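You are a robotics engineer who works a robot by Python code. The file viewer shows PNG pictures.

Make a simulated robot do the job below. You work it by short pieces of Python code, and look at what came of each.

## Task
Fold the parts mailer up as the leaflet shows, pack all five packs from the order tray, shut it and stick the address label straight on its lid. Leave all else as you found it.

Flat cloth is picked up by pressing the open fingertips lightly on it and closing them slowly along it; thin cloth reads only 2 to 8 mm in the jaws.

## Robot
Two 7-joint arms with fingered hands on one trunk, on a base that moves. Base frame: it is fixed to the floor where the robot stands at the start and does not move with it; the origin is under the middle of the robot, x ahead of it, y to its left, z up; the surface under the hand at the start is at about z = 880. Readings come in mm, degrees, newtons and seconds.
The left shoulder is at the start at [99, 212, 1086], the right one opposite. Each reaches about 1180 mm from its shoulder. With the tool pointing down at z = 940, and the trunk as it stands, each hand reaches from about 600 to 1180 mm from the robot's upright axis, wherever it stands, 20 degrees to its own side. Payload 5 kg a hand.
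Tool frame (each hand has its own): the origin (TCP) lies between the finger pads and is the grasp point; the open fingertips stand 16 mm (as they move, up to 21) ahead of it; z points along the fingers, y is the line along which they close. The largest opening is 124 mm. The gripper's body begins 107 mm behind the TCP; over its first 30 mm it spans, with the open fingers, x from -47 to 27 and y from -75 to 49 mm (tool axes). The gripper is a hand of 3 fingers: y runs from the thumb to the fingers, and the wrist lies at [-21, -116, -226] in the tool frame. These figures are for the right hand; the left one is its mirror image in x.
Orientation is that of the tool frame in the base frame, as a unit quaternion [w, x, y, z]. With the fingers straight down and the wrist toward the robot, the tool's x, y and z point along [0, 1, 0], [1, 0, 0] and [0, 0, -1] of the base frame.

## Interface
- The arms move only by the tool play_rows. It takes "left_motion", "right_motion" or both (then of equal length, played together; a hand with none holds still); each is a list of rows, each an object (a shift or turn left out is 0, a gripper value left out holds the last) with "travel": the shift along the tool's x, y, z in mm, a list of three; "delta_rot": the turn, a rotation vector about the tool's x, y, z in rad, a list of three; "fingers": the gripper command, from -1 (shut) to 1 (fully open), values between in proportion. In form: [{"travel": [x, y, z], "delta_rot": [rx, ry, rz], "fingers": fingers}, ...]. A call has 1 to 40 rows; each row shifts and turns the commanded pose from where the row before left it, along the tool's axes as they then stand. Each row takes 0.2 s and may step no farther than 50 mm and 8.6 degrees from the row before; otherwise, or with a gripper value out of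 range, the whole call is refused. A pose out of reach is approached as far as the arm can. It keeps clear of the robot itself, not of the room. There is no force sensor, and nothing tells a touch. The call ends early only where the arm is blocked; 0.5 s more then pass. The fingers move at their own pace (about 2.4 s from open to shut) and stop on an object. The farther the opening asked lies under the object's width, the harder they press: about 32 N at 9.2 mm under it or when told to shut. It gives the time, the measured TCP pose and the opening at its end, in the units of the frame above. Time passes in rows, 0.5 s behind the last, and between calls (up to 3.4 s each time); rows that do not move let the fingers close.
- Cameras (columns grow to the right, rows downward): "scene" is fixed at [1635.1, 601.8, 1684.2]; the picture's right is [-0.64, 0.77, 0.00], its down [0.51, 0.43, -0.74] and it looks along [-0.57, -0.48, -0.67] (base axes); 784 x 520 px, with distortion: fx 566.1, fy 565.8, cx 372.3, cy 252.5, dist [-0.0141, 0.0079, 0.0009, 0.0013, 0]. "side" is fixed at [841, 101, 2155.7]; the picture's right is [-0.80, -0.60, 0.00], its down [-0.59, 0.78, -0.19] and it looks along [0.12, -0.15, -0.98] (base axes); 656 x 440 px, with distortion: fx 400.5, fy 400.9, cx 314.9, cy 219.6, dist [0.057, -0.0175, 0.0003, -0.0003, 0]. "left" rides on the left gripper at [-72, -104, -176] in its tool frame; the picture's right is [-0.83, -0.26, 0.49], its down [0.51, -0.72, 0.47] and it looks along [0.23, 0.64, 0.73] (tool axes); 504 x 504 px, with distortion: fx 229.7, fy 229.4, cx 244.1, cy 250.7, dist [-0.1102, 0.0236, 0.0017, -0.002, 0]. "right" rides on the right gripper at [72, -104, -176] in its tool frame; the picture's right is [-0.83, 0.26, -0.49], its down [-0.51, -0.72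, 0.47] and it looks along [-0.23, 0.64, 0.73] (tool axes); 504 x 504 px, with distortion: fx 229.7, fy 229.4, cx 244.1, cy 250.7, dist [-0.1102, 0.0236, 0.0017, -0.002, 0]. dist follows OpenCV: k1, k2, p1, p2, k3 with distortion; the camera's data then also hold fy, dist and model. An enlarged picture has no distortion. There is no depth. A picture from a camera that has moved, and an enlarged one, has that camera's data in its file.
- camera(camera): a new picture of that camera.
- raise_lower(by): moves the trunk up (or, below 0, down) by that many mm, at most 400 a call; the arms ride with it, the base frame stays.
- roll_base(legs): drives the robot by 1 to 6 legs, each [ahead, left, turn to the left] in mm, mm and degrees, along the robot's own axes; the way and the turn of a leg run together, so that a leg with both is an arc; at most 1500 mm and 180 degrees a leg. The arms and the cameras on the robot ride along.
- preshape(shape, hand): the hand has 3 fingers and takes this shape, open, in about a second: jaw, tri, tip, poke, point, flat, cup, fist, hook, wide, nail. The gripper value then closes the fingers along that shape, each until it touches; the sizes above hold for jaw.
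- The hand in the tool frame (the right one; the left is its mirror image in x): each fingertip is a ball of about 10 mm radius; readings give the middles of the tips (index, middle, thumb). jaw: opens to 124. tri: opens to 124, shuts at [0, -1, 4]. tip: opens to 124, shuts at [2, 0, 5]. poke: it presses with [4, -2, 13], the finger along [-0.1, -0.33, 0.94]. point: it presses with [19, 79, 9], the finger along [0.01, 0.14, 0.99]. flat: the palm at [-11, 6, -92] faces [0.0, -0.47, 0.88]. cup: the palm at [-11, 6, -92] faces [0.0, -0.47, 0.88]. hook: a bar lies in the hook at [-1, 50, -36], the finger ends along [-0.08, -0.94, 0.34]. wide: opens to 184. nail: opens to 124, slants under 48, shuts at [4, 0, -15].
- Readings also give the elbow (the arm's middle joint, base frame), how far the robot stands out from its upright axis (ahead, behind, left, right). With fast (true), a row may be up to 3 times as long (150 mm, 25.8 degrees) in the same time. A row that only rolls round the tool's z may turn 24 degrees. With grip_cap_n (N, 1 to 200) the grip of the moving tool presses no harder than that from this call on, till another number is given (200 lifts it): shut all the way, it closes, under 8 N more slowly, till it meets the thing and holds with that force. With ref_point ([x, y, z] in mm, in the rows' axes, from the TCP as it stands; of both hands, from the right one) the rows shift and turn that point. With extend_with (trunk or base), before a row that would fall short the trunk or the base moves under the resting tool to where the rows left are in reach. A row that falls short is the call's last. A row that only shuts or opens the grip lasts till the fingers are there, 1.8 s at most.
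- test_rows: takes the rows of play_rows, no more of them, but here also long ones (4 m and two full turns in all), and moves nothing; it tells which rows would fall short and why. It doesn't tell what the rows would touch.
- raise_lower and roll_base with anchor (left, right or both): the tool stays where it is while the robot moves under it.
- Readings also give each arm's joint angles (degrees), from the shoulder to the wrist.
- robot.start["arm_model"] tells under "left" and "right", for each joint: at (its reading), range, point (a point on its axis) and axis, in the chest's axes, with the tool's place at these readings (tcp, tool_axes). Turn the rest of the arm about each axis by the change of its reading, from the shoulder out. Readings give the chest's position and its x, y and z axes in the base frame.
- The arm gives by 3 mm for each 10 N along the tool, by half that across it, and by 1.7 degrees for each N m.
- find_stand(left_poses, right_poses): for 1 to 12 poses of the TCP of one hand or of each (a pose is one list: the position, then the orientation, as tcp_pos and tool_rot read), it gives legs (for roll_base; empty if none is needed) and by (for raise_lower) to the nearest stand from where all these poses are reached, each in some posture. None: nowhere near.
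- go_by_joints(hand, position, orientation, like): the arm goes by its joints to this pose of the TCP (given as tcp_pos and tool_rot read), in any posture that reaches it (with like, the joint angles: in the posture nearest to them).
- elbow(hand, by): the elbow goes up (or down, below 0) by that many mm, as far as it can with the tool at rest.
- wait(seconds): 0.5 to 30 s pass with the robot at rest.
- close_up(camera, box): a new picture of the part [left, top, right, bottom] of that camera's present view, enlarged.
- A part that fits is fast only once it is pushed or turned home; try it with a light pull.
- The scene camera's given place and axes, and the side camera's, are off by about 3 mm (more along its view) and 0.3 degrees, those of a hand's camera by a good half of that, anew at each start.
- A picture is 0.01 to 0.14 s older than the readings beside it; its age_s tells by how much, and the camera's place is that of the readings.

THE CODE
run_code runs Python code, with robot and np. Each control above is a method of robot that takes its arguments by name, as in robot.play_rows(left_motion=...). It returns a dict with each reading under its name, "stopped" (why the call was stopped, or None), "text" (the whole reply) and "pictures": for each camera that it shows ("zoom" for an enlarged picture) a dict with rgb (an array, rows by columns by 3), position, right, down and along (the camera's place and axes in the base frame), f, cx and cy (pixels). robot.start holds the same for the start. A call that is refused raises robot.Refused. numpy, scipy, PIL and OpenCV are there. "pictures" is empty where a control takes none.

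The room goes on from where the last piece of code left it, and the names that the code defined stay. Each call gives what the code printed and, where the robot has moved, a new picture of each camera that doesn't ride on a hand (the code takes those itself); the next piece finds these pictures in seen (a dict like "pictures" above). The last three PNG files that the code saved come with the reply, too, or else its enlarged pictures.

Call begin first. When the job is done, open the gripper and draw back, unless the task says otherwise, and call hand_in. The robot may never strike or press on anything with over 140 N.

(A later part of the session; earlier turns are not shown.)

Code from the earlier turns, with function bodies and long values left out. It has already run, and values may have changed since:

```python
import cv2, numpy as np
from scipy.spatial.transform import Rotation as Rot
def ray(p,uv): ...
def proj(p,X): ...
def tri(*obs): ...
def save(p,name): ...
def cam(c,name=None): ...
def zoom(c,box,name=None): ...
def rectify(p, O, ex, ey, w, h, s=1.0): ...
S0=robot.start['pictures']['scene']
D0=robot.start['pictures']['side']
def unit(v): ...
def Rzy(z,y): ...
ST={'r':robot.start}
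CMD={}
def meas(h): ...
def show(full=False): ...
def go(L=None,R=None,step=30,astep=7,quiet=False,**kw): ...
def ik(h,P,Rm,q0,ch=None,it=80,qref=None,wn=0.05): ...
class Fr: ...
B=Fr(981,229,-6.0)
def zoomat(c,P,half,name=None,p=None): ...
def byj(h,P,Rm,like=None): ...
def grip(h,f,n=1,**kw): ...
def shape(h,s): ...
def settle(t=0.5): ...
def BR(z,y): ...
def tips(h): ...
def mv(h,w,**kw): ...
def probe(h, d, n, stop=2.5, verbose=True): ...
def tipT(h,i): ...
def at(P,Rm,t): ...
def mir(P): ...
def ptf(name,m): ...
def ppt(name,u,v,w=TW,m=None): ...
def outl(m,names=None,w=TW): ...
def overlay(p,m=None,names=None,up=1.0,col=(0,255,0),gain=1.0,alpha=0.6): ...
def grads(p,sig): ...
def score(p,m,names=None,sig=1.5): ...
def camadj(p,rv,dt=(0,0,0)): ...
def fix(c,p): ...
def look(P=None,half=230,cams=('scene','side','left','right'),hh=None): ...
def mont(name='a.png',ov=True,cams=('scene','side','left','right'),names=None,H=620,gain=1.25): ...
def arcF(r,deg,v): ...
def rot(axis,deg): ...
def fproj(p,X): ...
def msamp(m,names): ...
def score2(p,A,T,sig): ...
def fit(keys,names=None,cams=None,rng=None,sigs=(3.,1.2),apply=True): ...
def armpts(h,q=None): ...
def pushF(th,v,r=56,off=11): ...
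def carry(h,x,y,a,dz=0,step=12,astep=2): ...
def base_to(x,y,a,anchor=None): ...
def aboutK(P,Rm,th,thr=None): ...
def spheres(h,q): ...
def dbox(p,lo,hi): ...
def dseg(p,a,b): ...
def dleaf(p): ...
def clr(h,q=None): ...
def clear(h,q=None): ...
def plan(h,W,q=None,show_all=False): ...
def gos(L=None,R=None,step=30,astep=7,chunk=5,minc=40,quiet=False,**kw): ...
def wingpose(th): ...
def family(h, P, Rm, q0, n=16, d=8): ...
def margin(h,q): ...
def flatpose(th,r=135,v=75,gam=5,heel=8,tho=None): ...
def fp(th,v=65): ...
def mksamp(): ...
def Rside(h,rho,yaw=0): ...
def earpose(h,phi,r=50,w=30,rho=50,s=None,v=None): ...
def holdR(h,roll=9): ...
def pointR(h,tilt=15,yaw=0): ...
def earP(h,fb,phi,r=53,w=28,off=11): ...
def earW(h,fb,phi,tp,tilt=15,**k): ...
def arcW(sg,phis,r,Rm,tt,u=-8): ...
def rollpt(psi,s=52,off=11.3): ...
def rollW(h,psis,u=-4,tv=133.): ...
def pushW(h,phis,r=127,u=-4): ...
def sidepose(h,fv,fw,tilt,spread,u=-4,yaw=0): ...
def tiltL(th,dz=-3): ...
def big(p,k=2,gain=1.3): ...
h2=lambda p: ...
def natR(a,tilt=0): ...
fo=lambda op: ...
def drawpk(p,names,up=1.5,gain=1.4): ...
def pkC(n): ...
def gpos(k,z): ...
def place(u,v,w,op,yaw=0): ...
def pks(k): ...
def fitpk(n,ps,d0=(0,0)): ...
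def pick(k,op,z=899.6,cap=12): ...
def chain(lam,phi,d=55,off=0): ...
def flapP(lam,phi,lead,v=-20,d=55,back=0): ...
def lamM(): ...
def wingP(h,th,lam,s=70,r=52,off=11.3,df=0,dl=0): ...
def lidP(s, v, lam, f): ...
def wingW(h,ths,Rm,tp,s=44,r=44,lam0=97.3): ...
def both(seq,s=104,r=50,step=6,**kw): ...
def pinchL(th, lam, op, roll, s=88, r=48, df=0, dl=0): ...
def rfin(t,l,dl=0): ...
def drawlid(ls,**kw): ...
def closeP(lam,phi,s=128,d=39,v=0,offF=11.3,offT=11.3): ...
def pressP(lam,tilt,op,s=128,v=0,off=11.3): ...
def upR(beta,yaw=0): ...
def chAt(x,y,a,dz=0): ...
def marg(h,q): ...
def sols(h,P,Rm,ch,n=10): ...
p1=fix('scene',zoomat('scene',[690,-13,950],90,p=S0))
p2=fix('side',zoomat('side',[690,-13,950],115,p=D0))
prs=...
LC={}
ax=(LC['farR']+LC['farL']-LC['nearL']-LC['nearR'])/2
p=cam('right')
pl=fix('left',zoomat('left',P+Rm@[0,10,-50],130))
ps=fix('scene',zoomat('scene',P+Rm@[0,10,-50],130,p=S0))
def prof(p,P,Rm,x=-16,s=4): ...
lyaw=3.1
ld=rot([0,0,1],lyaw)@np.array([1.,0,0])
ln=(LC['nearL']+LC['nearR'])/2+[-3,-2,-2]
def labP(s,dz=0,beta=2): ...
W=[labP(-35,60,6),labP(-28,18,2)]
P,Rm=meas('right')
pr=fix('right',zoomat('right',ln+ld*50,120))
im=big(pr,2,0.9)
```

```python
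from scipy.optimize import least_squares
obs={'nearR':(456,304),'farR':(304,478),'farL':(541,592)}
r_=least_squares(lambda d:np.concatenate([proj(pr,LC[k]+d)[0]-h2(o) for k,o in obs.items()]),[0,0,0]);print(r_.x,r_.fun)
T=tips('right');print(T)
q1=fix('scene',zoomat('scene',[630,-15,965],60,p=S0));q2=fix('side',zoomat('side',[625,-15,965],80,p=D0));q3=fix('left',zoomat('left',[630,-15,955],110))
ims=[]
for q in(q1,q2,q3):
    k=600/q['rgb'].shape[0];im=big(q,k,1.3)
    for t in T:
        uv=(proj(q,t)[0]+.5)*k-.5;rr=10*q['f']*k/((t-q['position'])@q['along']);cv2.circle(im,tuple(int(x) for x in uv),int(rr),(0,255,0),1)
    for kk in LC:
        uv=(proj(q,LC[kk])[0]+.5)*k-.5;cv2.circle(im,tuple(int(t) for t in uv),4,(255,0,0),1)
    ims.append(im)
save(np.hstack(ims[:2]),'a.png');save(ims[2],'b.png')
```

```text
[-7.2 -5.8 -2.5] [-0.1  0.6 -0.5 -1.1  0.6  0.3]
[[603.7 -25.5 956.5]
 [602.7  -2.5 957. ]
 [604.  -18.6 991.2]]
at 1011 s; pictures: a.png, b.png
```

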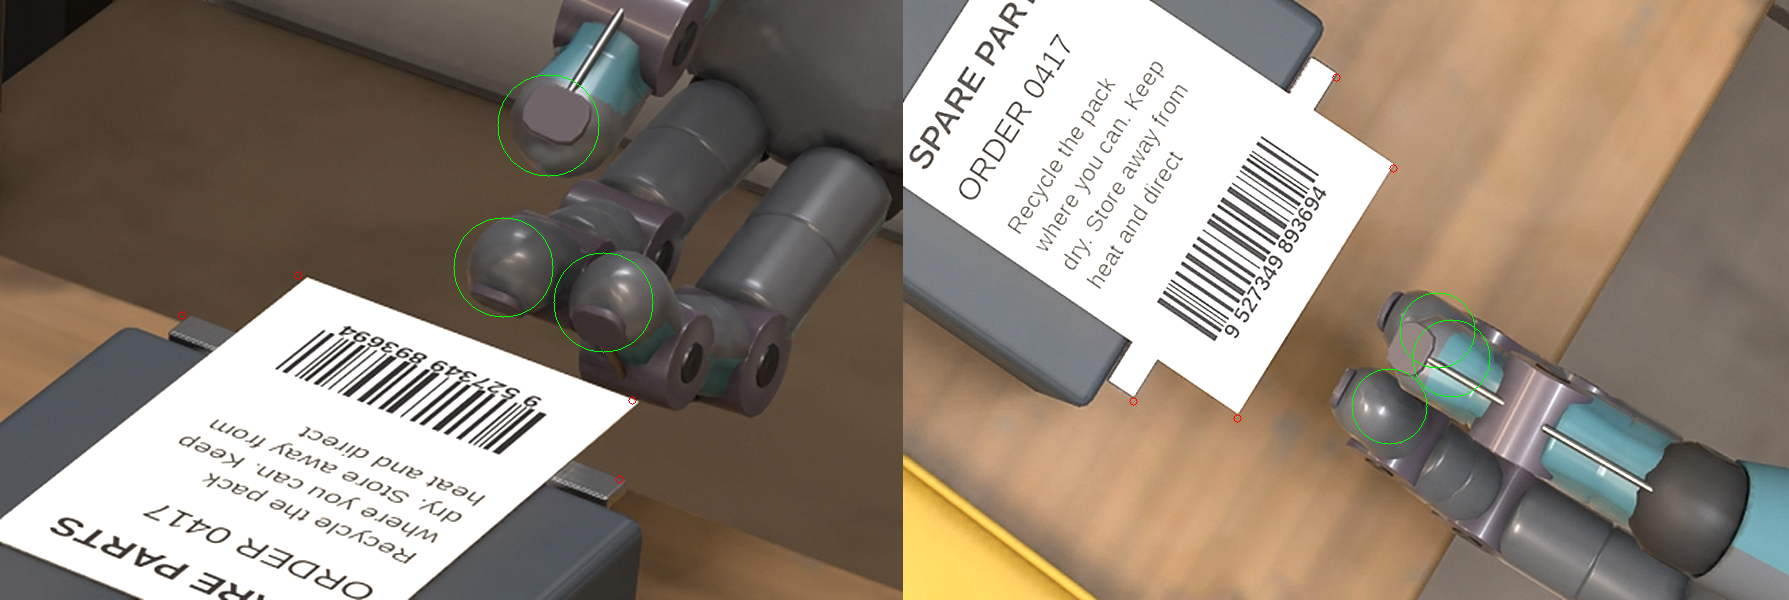

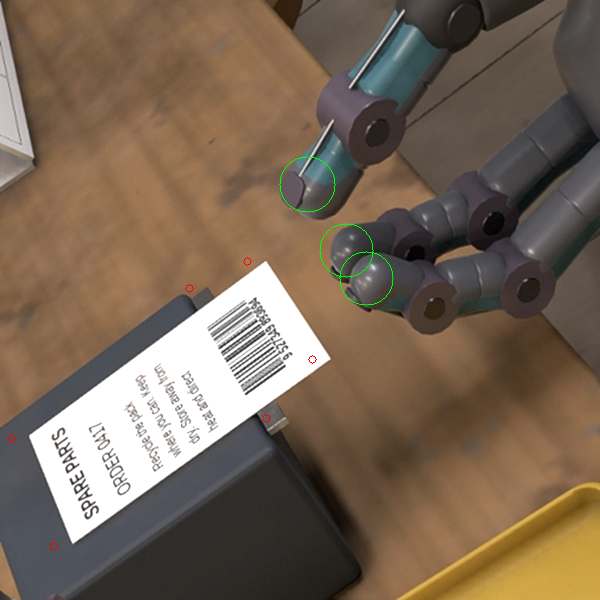

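```python
ln=(LC['nearL']+LC['nearR'])/2-[5,3.5,2.8]
go(R=[labP(-22,1.5)],step=8,quiet=True);settle(0.5);print(tips('right'),meas('right')[0]-CMD['right'][0])
go(R=[labP(12.5,1.0)],step=6);print(tips('right'))
def lablook(P,name='a.png'):
    qs=[fix('scene',zoomat('scene',P,70,p=S0)),fix('side',zoomat('side',P,95,p=D0)),fix('left',zoomat('left',P,110)),fix('right',zoomat('right',P,110))]
    ims=[big(q,560/q['rgb'].shape[0],1.15) for q in qs]
    rows=[np.hstack([ims[0],ims[2]]),np.hstack([ims[1],ims[3]])];Wd=max(r.shape[1] for r in rows)
    save(np.vstack([np.pad(r,((0,0),(0,Wd-r.shape[1]),(0,0))) for r in rows]),name);return qs
qs=lablook(ln+ld*30)
```

```text
[[607.6 -26.5 941.1]
 [606.7  -3.5 941.6]
 [607.9 -19.5 975.8]] [-0.4  1.  -0.4]
left [ 680.9  432.4 1139.3] err [-0.2  0.7  1.2] 0.0 open 99.7 jaw J [119.6, 42.7, -64.0, 73.7, 113.0, -92.6, -52.5] elb [326.4, 714.8, 1189.8]
right [636.4 -20.5 957.2] err [-1.5 -1.4 -0.4] 0.2 open 13.2 jaw J [113.9, 59.6, -96.7, 127.4, 28.8, -66.1, -99.3] elb [221.9, -403.2, 1147.6]
t 1014.8 stopped None base [-124.5, 203.6, -0.1] chest [-63.4, 202.1, 1196.5]
[[641.1 -27.  940.6]
 [640.1  -4.  941.1]
 [641.2 -20.  975.3]]
at 1015 s; pictures: scene, side, a.png
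```

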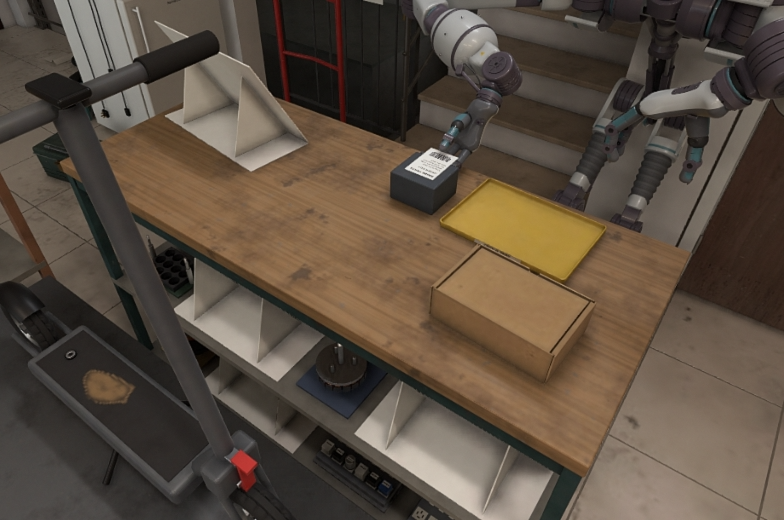

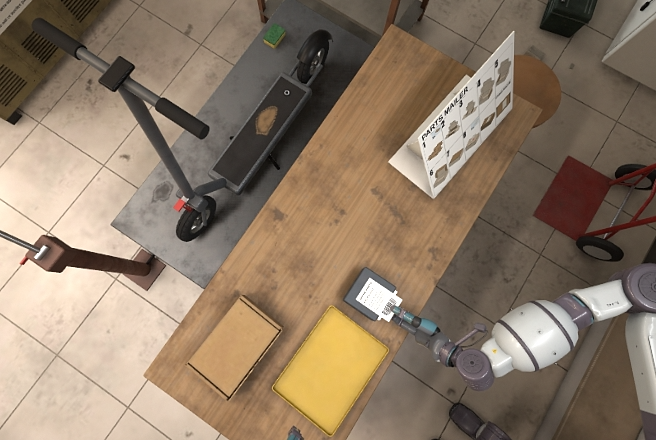

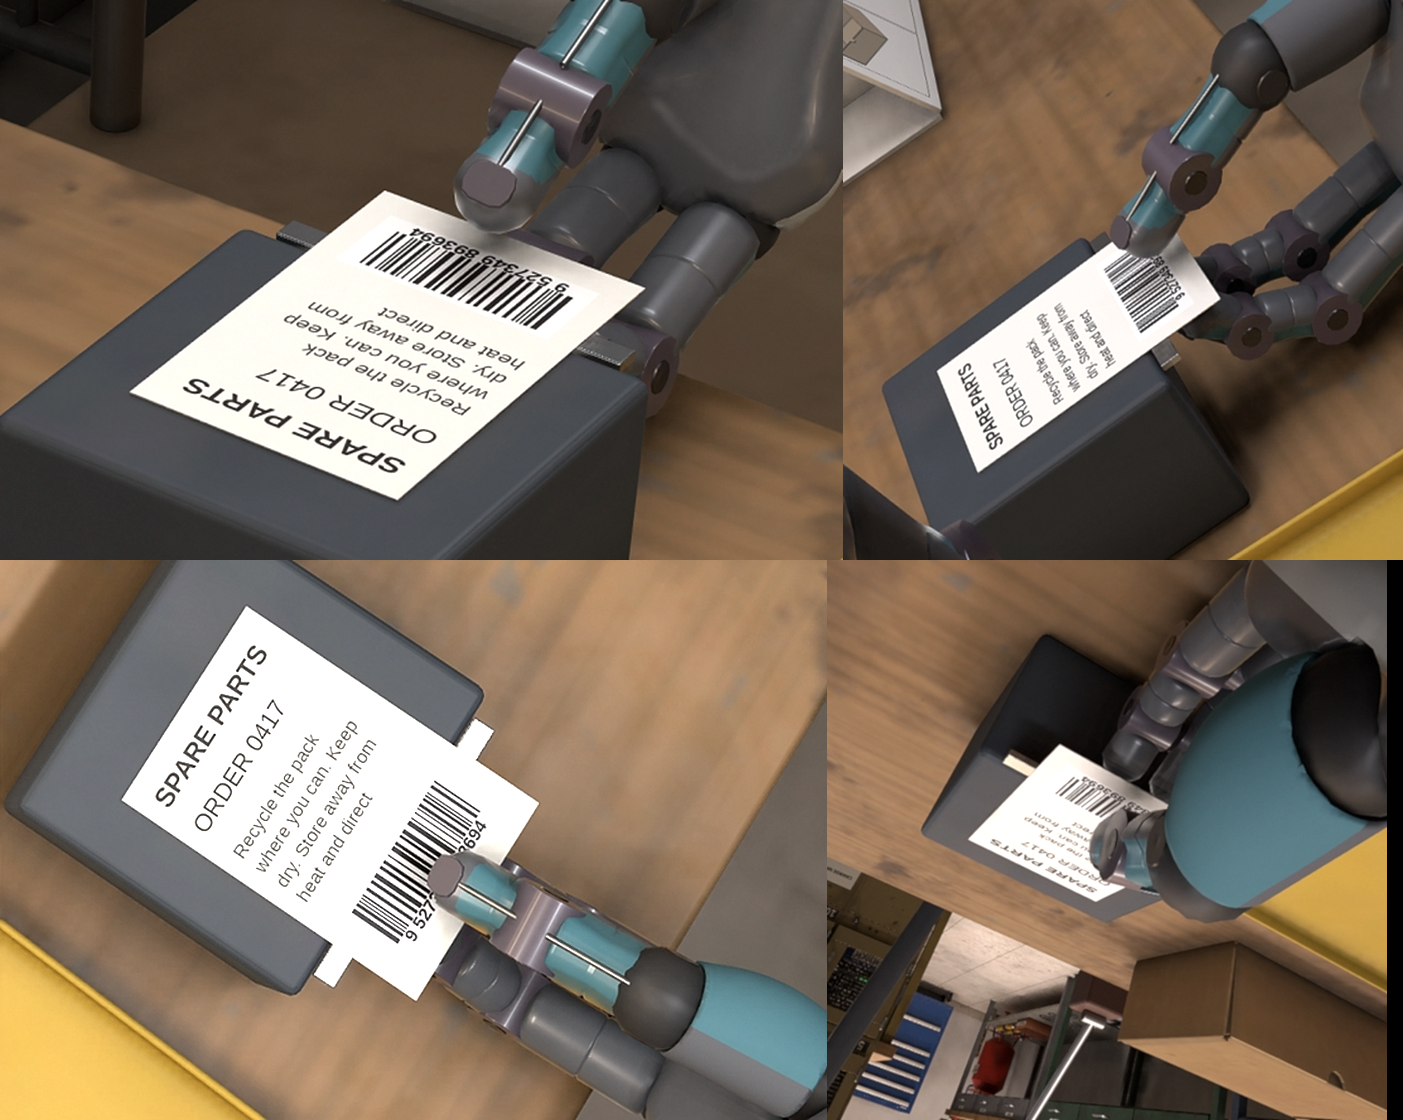

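```python
go(R=[labP(14.5,1.0)],step=4,quiet=True)
grip('right',-1,n=1,grip_cap_n=15);settle(1.0);show();print(ST['r']['right_fingertips'])
qs=lablook(ln+ld*30)
```

```text
left [ 681.   432.4 1139.3] err [-0.1  0.7  1.2] 0.0 open 99.7 jaw J [119.6, 42.7, -64.0, 73.7, 113.0, -92.6, -52.5] elb [326.4, 714.8, 1189.8]
right [638.6 -18.1 956.8] err [-1.3  0.9 -0.8] 0.4 open 0.0 jaw J [113.9, 59.6, -96.6, 127.2, 28.9, -66.0, -99.4] elb [222.1, -401.4, 1148.0]
t 1017.3 stopped None base [-124.5, 203.6, -0.1] chest [-63.4, 202.1, 1196.5]
[[8.8, 7.7, 3.3], [-15.7, 8.6, 3.5], [0.7, -7.5, 3.5]]
at 1017 s; pictures: scene, side, a.png
```

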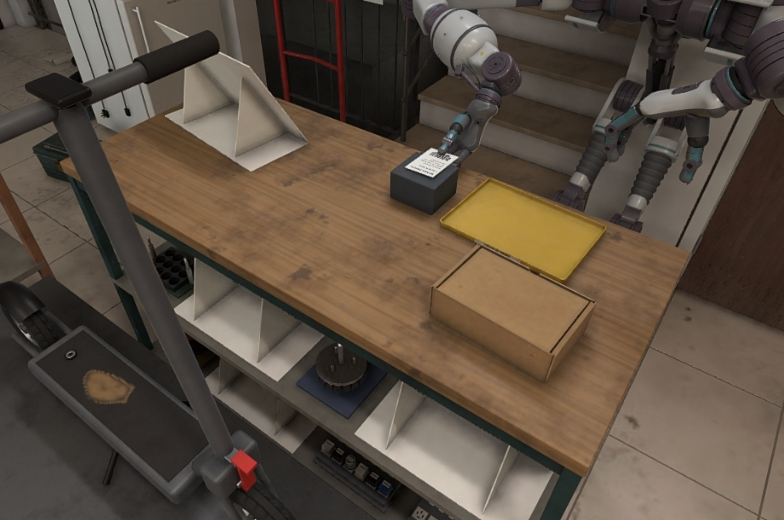

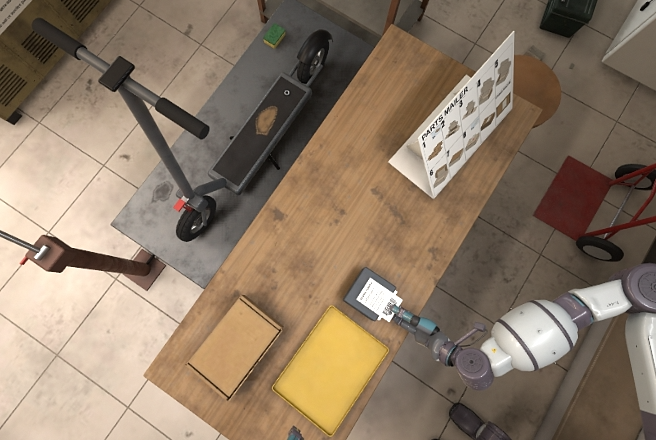

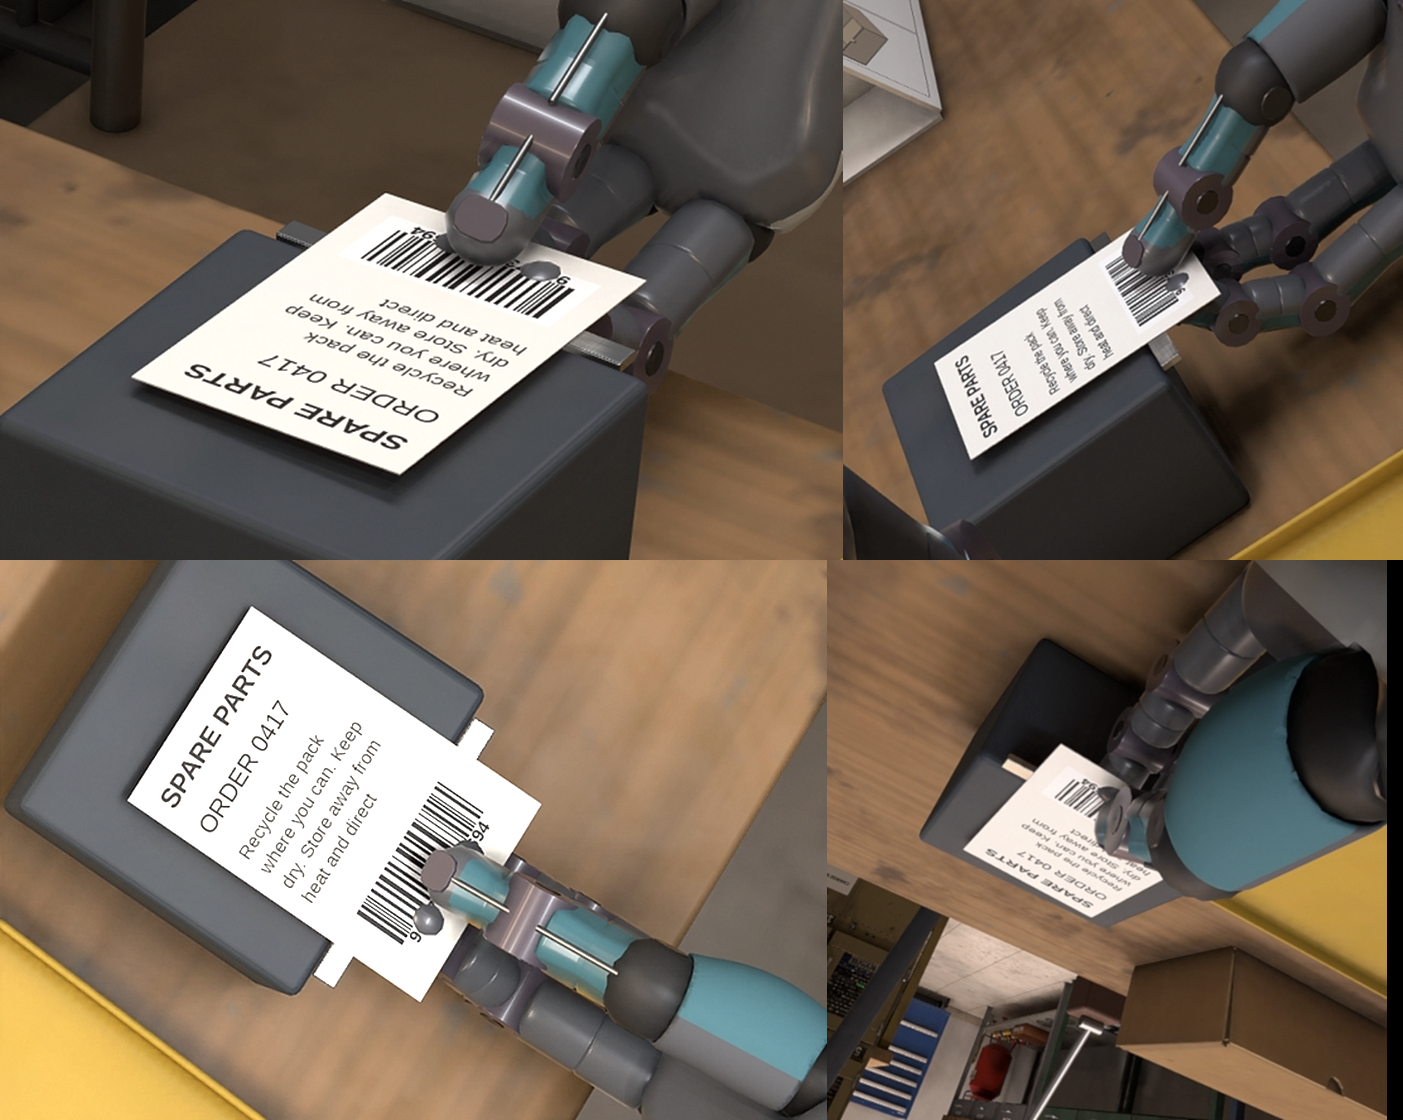

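```python
go(R=[labP(12,12),labP(5,60)],step=6);print(ST['r']['right_fingertips'])
P,Rm=meas('right')
qs=lablook(P+Rm@[0,0,45])
```

```text
left [ 680.8  432.5 1139.3] err [-0.3  0.8  1.2] 0.0 open 99.7 jaw J [119.8, 42.6, -63.9, 73.7, 113.1, -92.8, -52.4] elb [327.8, 714.9, 1191.8]
right [ 627.9  -19.7 1017.1] err [-2.5 -0.2  0.5] 0.2 open 0.0 jaw J [119.8, 60.9, -94.7, 130.3, 36.0, -69.3, -102.1] elb [218.2, -408.1, 1175.3]
t 1019.9 stopped None base [-124.5, 203.6, -0.1] chest [-63.6, 202.4, 1193.6]
[[8.8, 7.7, 3.3], [-15.7, 8.6, 3.5], [0.7, -7.5, 3.5]]
at 1020 s; pictures: scene, side, a.png
```

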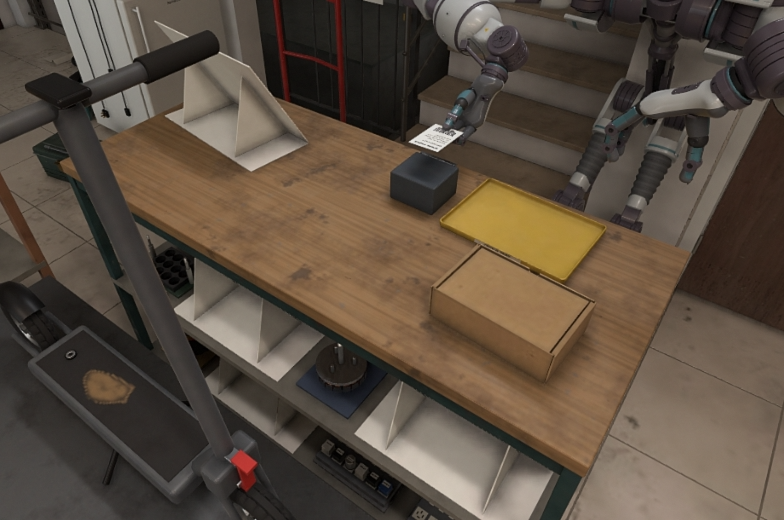

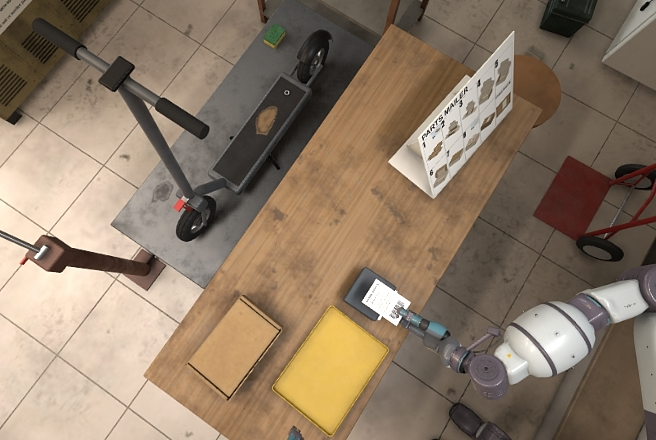

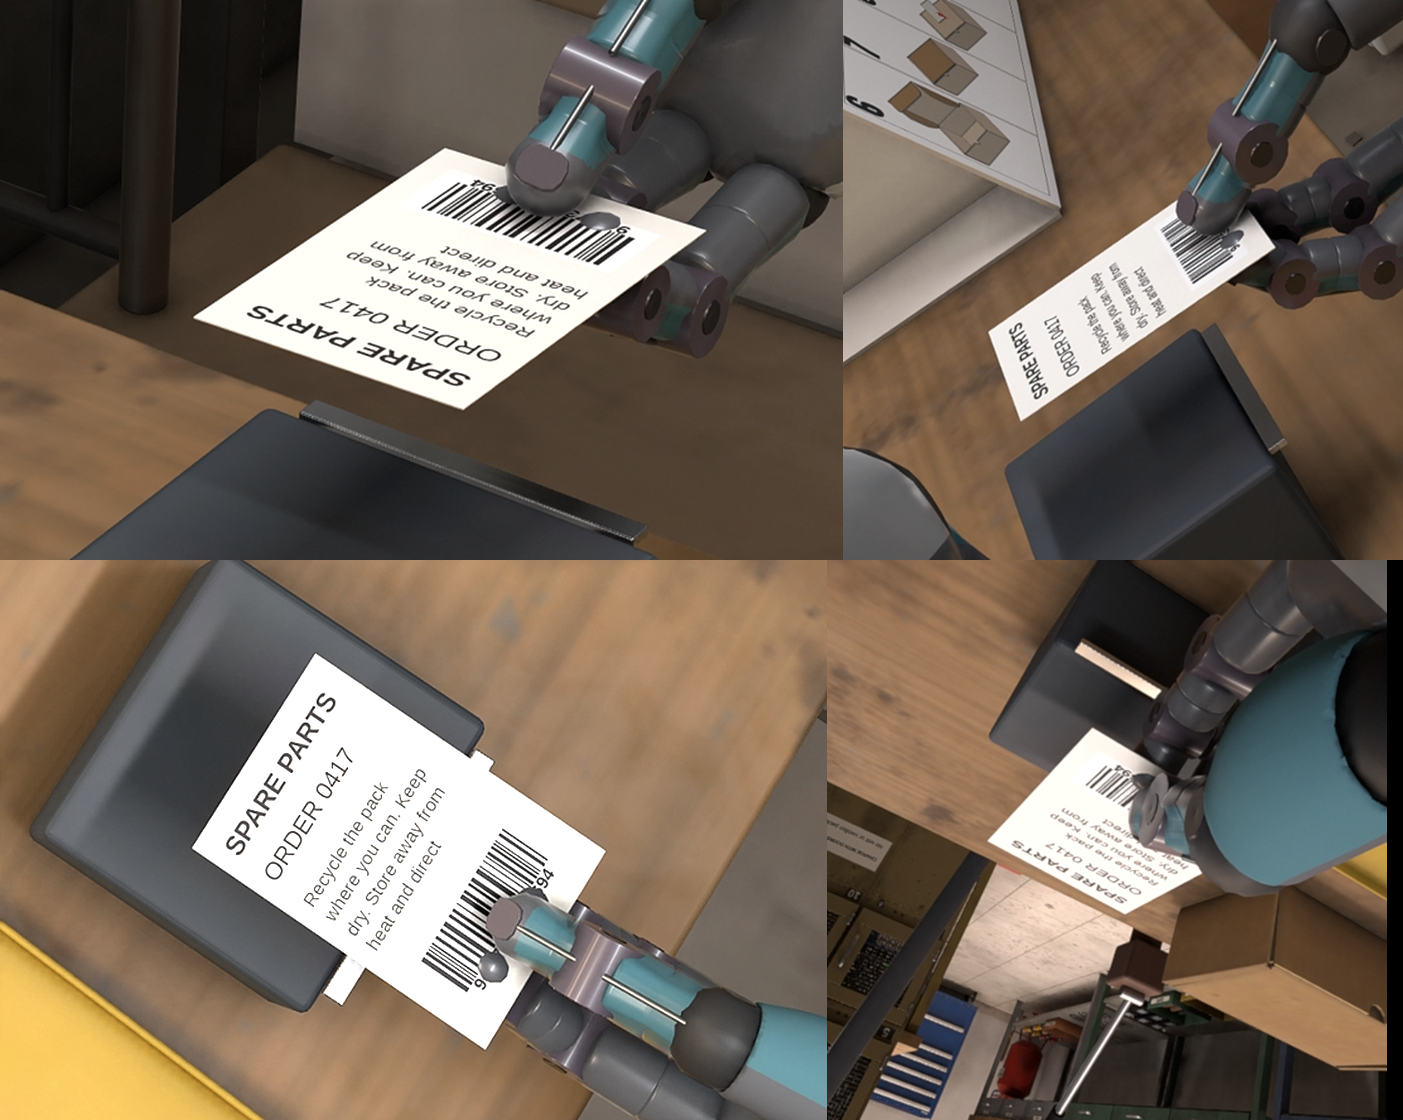

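```python
pa=zoom('side',[400,25,560,200])
cs=[h2(c) for c in((349,573),(825,37),(821,426),(429,879))]
# rays -> far points to carry corners into other zooms
far=[ray(pa,c)[0]+ray(pa,c)[1]*1100 for c in cs]
uvn=proj(D0,np.array(far));print(uvn)
pb=zoom('side',[455,85,535,175])
uv=proj(pb,np.array(far)).astype(np.float32)
Hm=cv2.getPerspectiveTransform(uv,np.float32([[0,0],[2100,0],[2100,1485],[0,1485]]))
im=cv2.warpPerspective(pb['rgb'],Hm,(2100,1485),flags=cv2.INTER_CUBIC)
save(np.clip(im[780:,800:]*1.25,0,255).astype(np.uint8),'a.png')
```

```text
[[418.1 138.6]
 [514.2  30.9]
 [512.3 108.8]
 [433.7 198.5]]
at 1020 s; pictures: a.png
```

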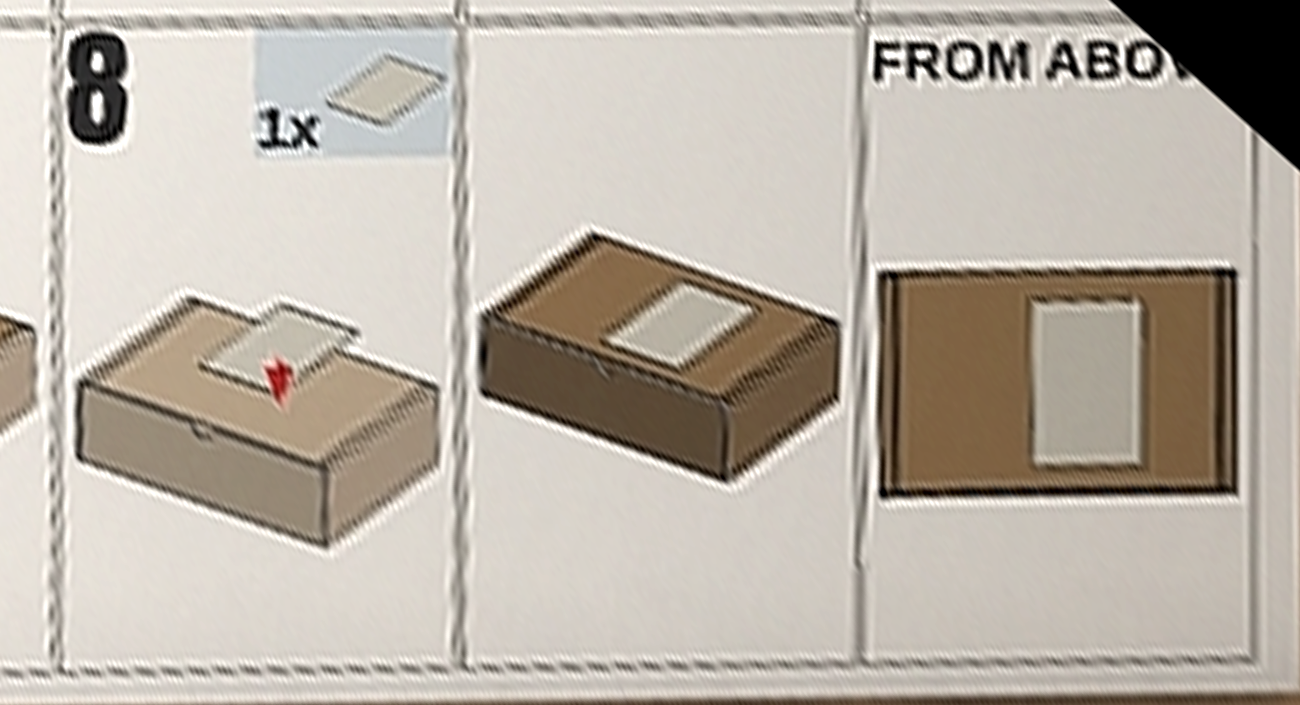

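```python
from scipy.ndimage import map_coordinates
LL,LW=113.7,76.0
def labC(C,Rl): return np.array([C+Rl@np.array([a*LL/2,b*LW/2,0]) for a,b in((1,-1),(1,1),(-1,1),(-1,-1))])
def labfit(ps,C,Rl,skip=None,its=(14,6,3),flat=None,verbose=True):
    C=np.array(C,float)
    for rad in its:
        O=[]
        for p in ps:
            g=cv2.GaussianBlur(p['rgb'].astype(np.float32)[...,2],(0,0),0.8)
            for e,(a,b) in enumerate((((1,-1),(1,1)),((1,1),(-1,1)),((-1,1),(-1,-1)),((-1,-1),(1,-1)))):
                A_=np.array([a[0]*LL/2,a[1]*LW/2,0]);B_=np.array([b[0]*LL/2,b[1]*LW/2,0])
                for t in np.linspace(0.06,0.94,18):
                    x=A_+(B_-A_)*t
                    if skip and skip(x): continue
                    uv=proj(p,[C+Rl@x,C+Rl@(x+unit(B_-A_)),C+Rl@(x*0.9)]);d=unit(uv[1]-uv[0]);n=np.array([-d[1],d[0]])
                    if n@(uv[2]-uv[0])>0:n=-n
                    sc=p['f']/np.linalg.norm(C-p['position']);s=np.arange(-rad*sc*0.5,rad*sc*0.5,0.25)
                    pts=uv[0]+s[:,None]*n
                    if pts.min()<1 or pts[:,0].max()>g.shape[1]-2 or pts[:,1].max()>g.shape[0]-2: continue
                    v=map_coordinates(g,[pts[:,1],pts[:,0]],order=1);dv=-np.gradient(v);i=np.argmax(dv)
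                    if dv[i]>3: O.append((p,x,pts[i],n,sc))
        def res(z):
            if flat is None: R2=Rot.from_rotvec(z[3:]/50).as_matrix()@Rl;C2=C+z[:3]
            else: R2=rot([0,0,1],z[2])@Rl;C2=C+[z[0],z[1],0]
            return np.array([(proj(p,C2+R2@x)[0]-q)@n/sc for p,x,q,n,sc in O])
        r=least_squares(res,np.zeros(6 if flat is None else 3),loss='cauchy',f_scale=max(0.4,rad/8),diff_step=None,x_scale=1.0)
        z=r.x
        if flat is None: Rl=Rot.from_rotvec(z[3:]/50).as_matrix()@Rl;C=C+z[:3]
        else: Rl=rot([0,0,1],z[2])@Rl;C=C+[z[0],z[1],0]
    if verbose: print('label',C,'yaw %.2f pitch %.2f roll %.2f'%(np.degrees(np.arctan2(Rl[1,0],Rl[0,0])),np.degrees(np.arcsin(-Rl[2,0])),np.degrees(np.arcsin(Rl[2,1]))),'n',len(O),'med',round(float(np.median(np.abs(r.fun))),2))
    return C,Rl
P,Rm=meas('right')
R0=np.array([Rm[:,2],-Rm[:,0],-Rm[:,1]]).T
skipT=lambda x:x[0]<-50 and abs(x[1])<22
C,Rl=labfit(qs[:2],P+Rm@[-2,0,47]+[4,3,3],R0,skip=skipT,its=(20,8,3))
print('in tool',Rm.T@(C-[4,3,3]-P),np.degrees(Rot.from_matrix(R0.T@Rl).as_rotvec()))
Cr,Rr_=labfit([qs[3]],C-[7,6,3],Rl,skip=lambda x:x[0]<10 and x[1]>-25,its=(14,6,3))
print('in tool (hand cam)',Rm.T@(Cr-P),np.degrees(Rot.from_matrix(R0.T@Rr_).as_rotvec()))
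LT=(Rm.T@(C-[4,3,3]-P),Rm.T@Rl)
for (x,y) in((0,330),(60,330),(60,400),(120,330)):
    ch=chAt(x,y,0)
    q,e,el=ik('right',np.array([895,324,1003.]),upR(27),ST['r']['right_joint angles'],ch);print(x,y,'R',np.round(q),round(e,1),np.round(el))
    w=at(B.w(48,-20,90),pointR('left',15),[-19,77.5,0]);q,e,el=ik('left',w[0],w[1],ST['r']['left_joint angles'],ch);print(x,y,'L',np.round(q),round(e,1),np.round(el))
```

```text
label [ 680.5  -12.5 1021.4] yaw 3.31 pitch -4.48 roll 1.75 n 113 med 0.14
in tool [-1.6 -2.9 48.6] [ 1.9 -6.4  0.4]
label [ 676.3  -15.3 1019.2] yaw 3.07 pitch -2.88 roll 1.85 n 46 med 0.03
in tool (hand cam) [-1.8 -3.7 48.5] [ 2.  -4.8  0.1]
0 330 R [ 122.   23.  -90.   89.   67.  -80. -113.] 0.0 [ 532.  -42. 1200.]
0 330 L [116.   4. -49.   5. 101. -89. -91.] 31.7 [ 560.  541. 1174.]
60 330 R [ 123.   27.  -91.  100.   67.  -83. -105.] 0.0 [ 582.  -66. 1208.]
60 330 L [105.  16. -48.  38. 101. -86. -75.] 0.0 [ 598.  643. 1088.]
60 400 R [ 122.   34.  -89.  103.   67.  -82. -110.] 0.0 [ 554.  -53. 1200.]
60 400 L [105.  11. -48.  38.  99. -83. -72.] 0.0 [ 605.  675. 1088.]
120 330 R [124.  29. -92. 109.  67. -84. -98.] 0.0 [ 634.  -83. 1217.]
120 330 L [ 99.  25. -50.  60. 104. -81. -64.] 0.0 [ 624.  716. 1048.]
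at 1020 s; pictures: none, as the robot has not moved
```

```python
gos(R=[(labP(5,110)[0],upR(12,1))],step=15,astep=4,quiet=True)
base_to(110,330,0)
shape('left','point');print(ST['r']['left_fingertips'],ST['r']['right_fingertips'])
look(B.w(0,0,70),200)
fit(['x','y','a','lid','K'],cams=['scene','side']);print(lamM())
mont('a.png',ov=True)
```

```text
left [ 917.8  561.2 1139.1] err [0. 0. 0.] 0.0 open 99.7 jaw J [119.8, 42.7, -63.9, 73.7, 113.1, -92.8, -52.4] elb [564.2, 842.3, 1190.4]
right [ 867.1  107.2 1067.5] err [0. 0. 0.] 0.0 open 0.0 jaw J [127.6, 58.5, -91.4, 126.3, 56.7, -75.9, -108.7] elb [468.3, -272.6, 1214.3]
t 1023.5 stopped None base [104.7, 331.5, 0.0] chest [173.6, 332.3, 1193.6]
[[-19.0, 81.8, -2.3], [13.7, -9.0, -64.2], [-23.6, 40.0, -32.9]] [[8.8, 7.7, 3.3], [-15.7, 8.6, 3.5], [0.7, -7.5, 3.5]]
fit {'x': 946.2, 'y': 344.4, 'a': -0.4, 'lid': 87.8, 'K': 91.5} 2374
0.7724005886135501
at 1025 s; pictures: scene, side, a.png
```

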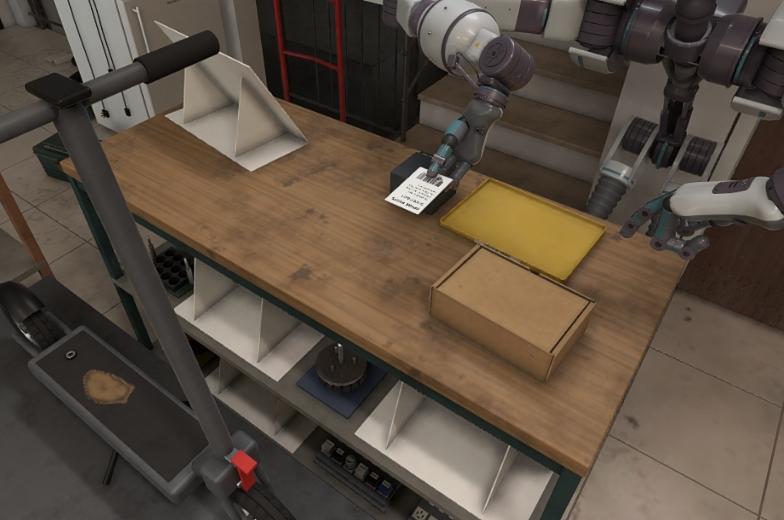

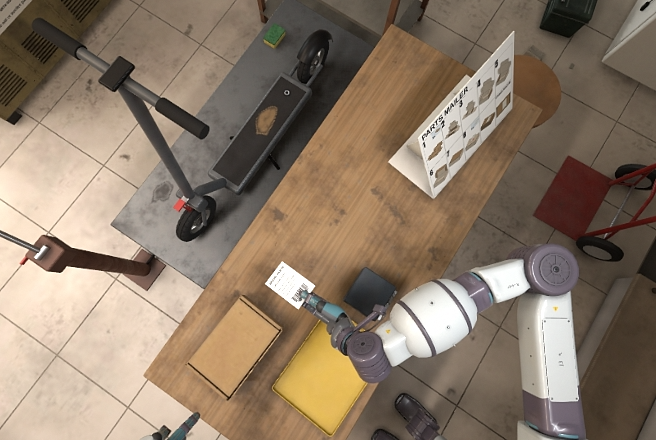

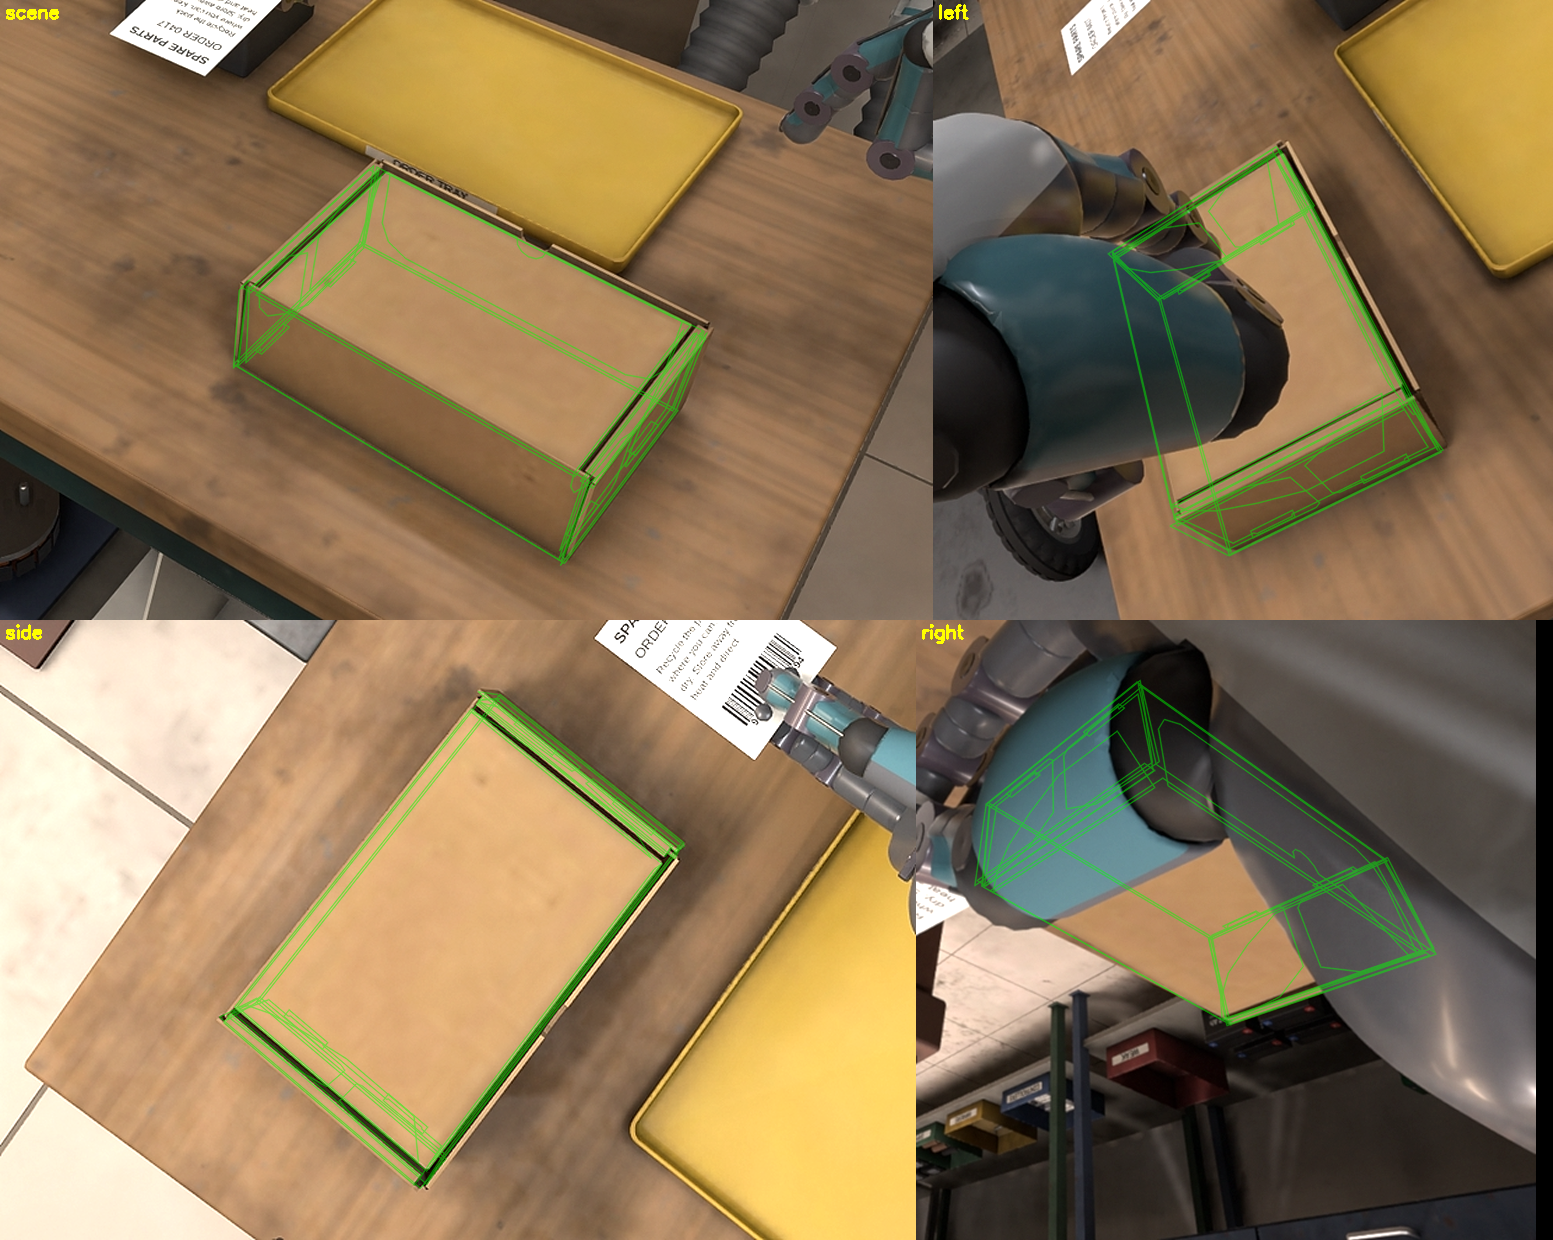

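```python
b1=fix('scene',zoomat('scene',B.w(0,0,60),125,p=S0));b2=fix('side',zoomat('side',B.w(0,0,76),165,p=D0))
save(big(b1,2,1.3),'a.png');save(big(b2,2,1.1),'b.png')
```

```text
at 1025 s; pictures: a.png, b.png
```

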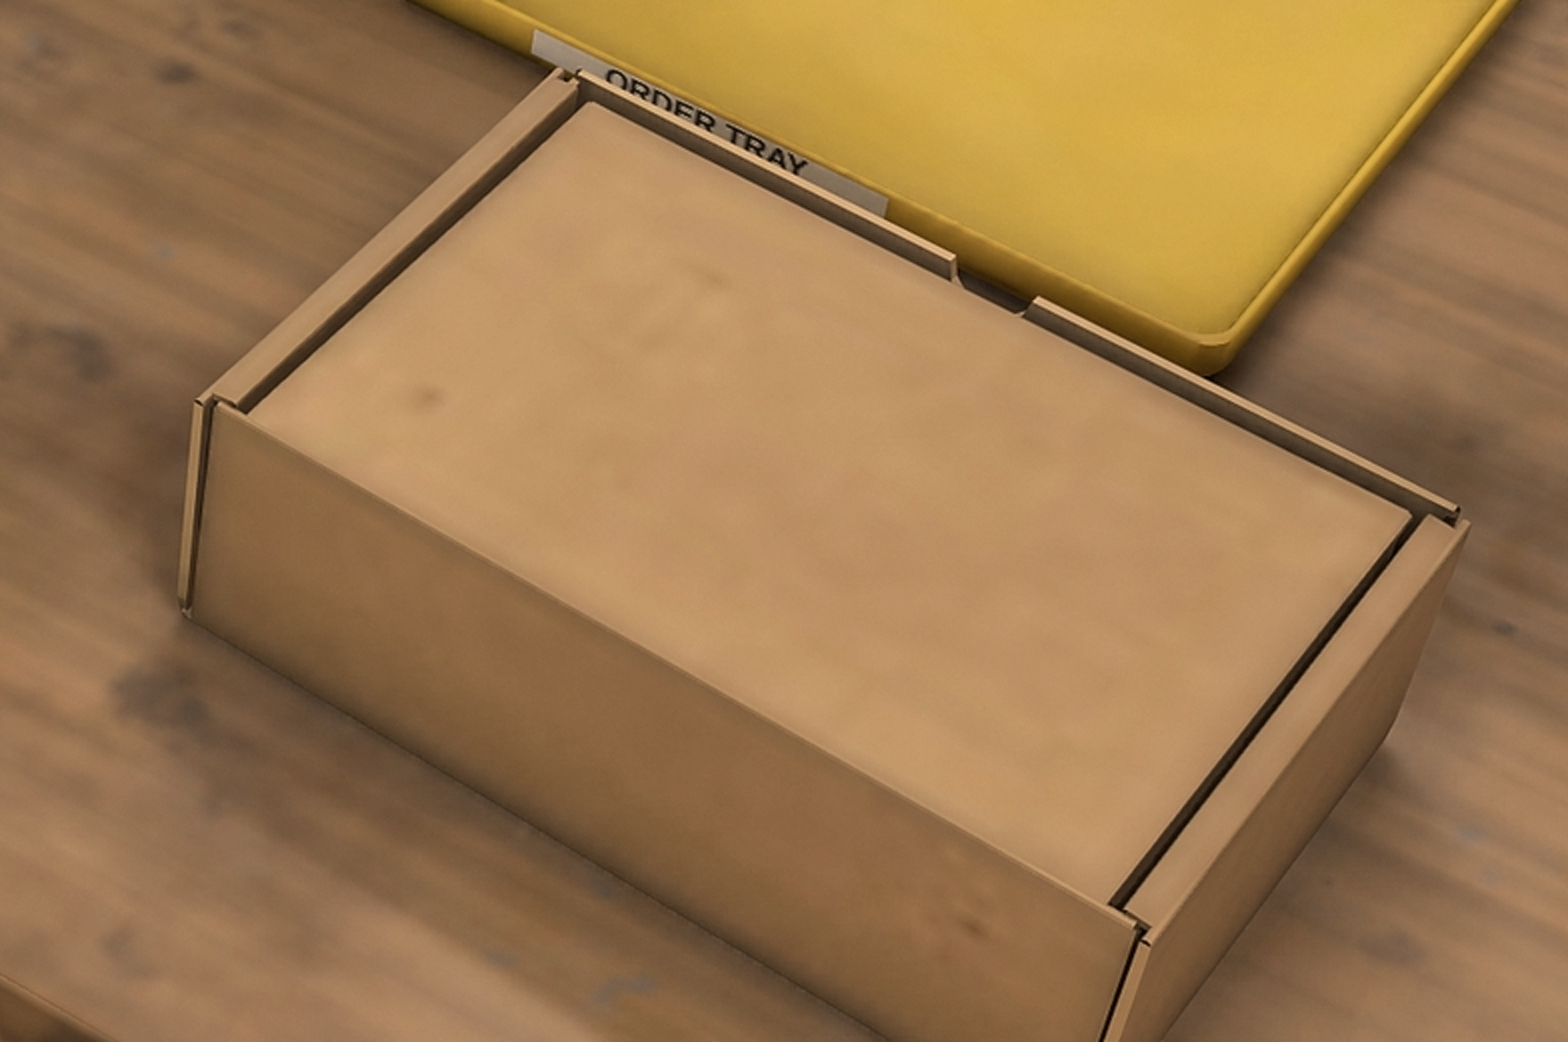

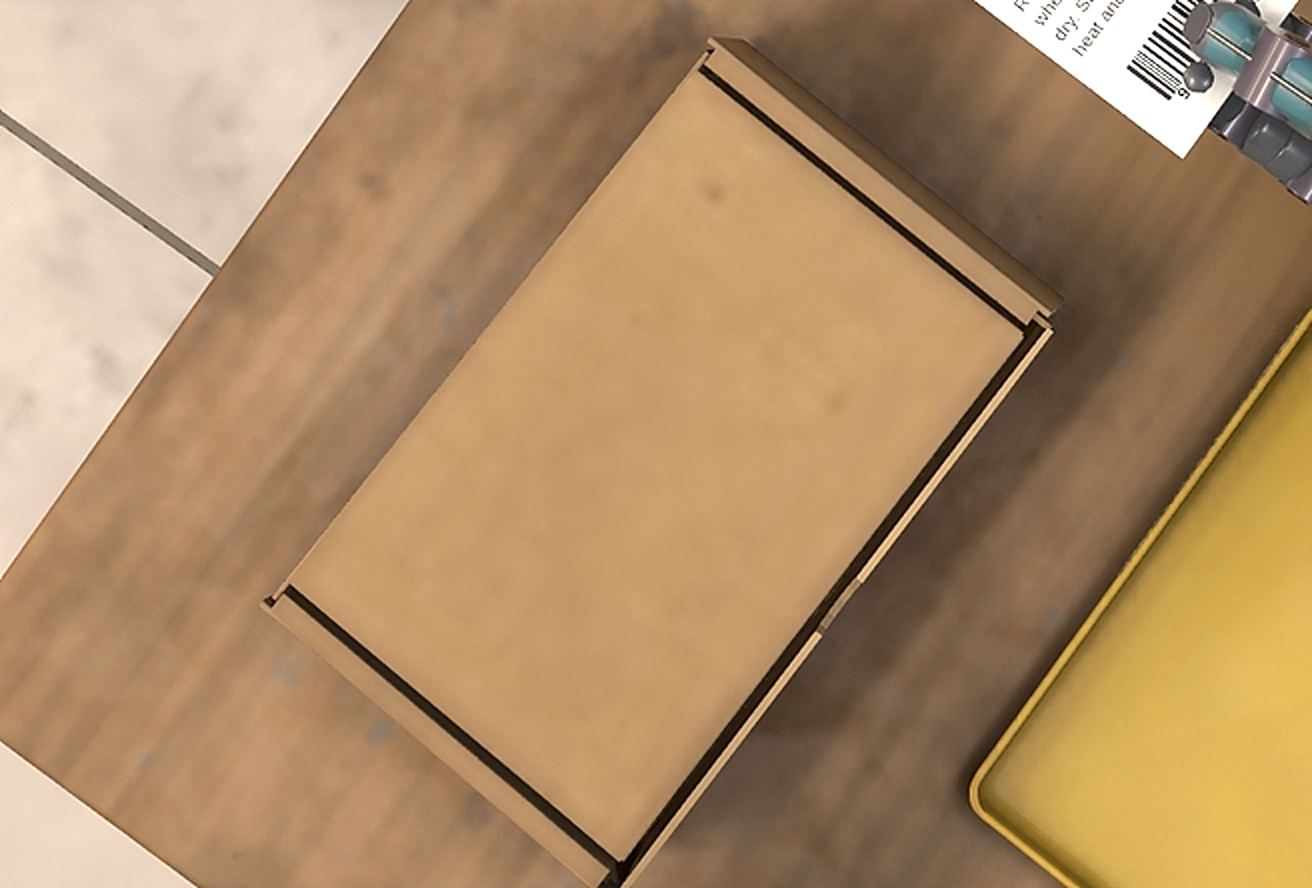

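```python
prs={'bR':((247,413),(698,70)),'bL':((1111,904),(291,585)),'fL':((1412,514),(622,863)),'fR':((589,101),(1024,331)),
'wbR':((196,401),(711,38)),'wbL':((1148,943),(260,603)),'notchR':((956,255),(864,584)),'notchL':((1038,297),(824,635))}
K_={}
for k,(a,b) in prs.items():
    X,e=tri((b1,h2(a)),(b2,h2(b)));K_[k]=X;print(k,X,e)
Lc=(K_['bR']+K_['bL']+K_['fL']+K_['fR'])/4
eu=(K_['bR']+K_['bL']-K_['fL']-K_['fR'])/2;ev=(K_['bL']+K_['fL']-K_['bR']-K_['fR'])/2
print(Lc,'len',np.linalg.norm(eu),np.linalg.norm(ev),'yaw u',np.degrees(np.arctan2(eu[1],eu[0])),'yaw v',np.degrees(np.arctan2(-ev[0],ev[1])),'slope',np.degrees(np.arcsin(unit(eu)[2])),np.degrees(np.arcsin(unit(ev)[2])))
```

```text
bR [1018.3  233.7  960.4] [1.3, 1.3]
bL [1019.8  454.   959.9] [1.2, 1.2]
fL [871.4 454.8 957.2] [0.8, 0.8]
fR [870.4 234.7 957.5] [1.6, 1.6]
wbR [1021.9  222.1  959.6] [1.0, 1.0]
wbL [1024.4  464.7  960.4] [1.0, 1.0]
notchR [862.4 334.  958.5] [0.9, 0.9]
notchL [862.8 355.8 958.2] [1.2, 1.2]
[945.  344.3 958.8] len 148.13751956108675 220.18111652516126 yaw u -0.3482486276622226 yaw v -0.33113550888799714 slope 1.0772883132507876 -0.09007036219440247
at 1025 s; pictures: none, as the robot has not moved
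```

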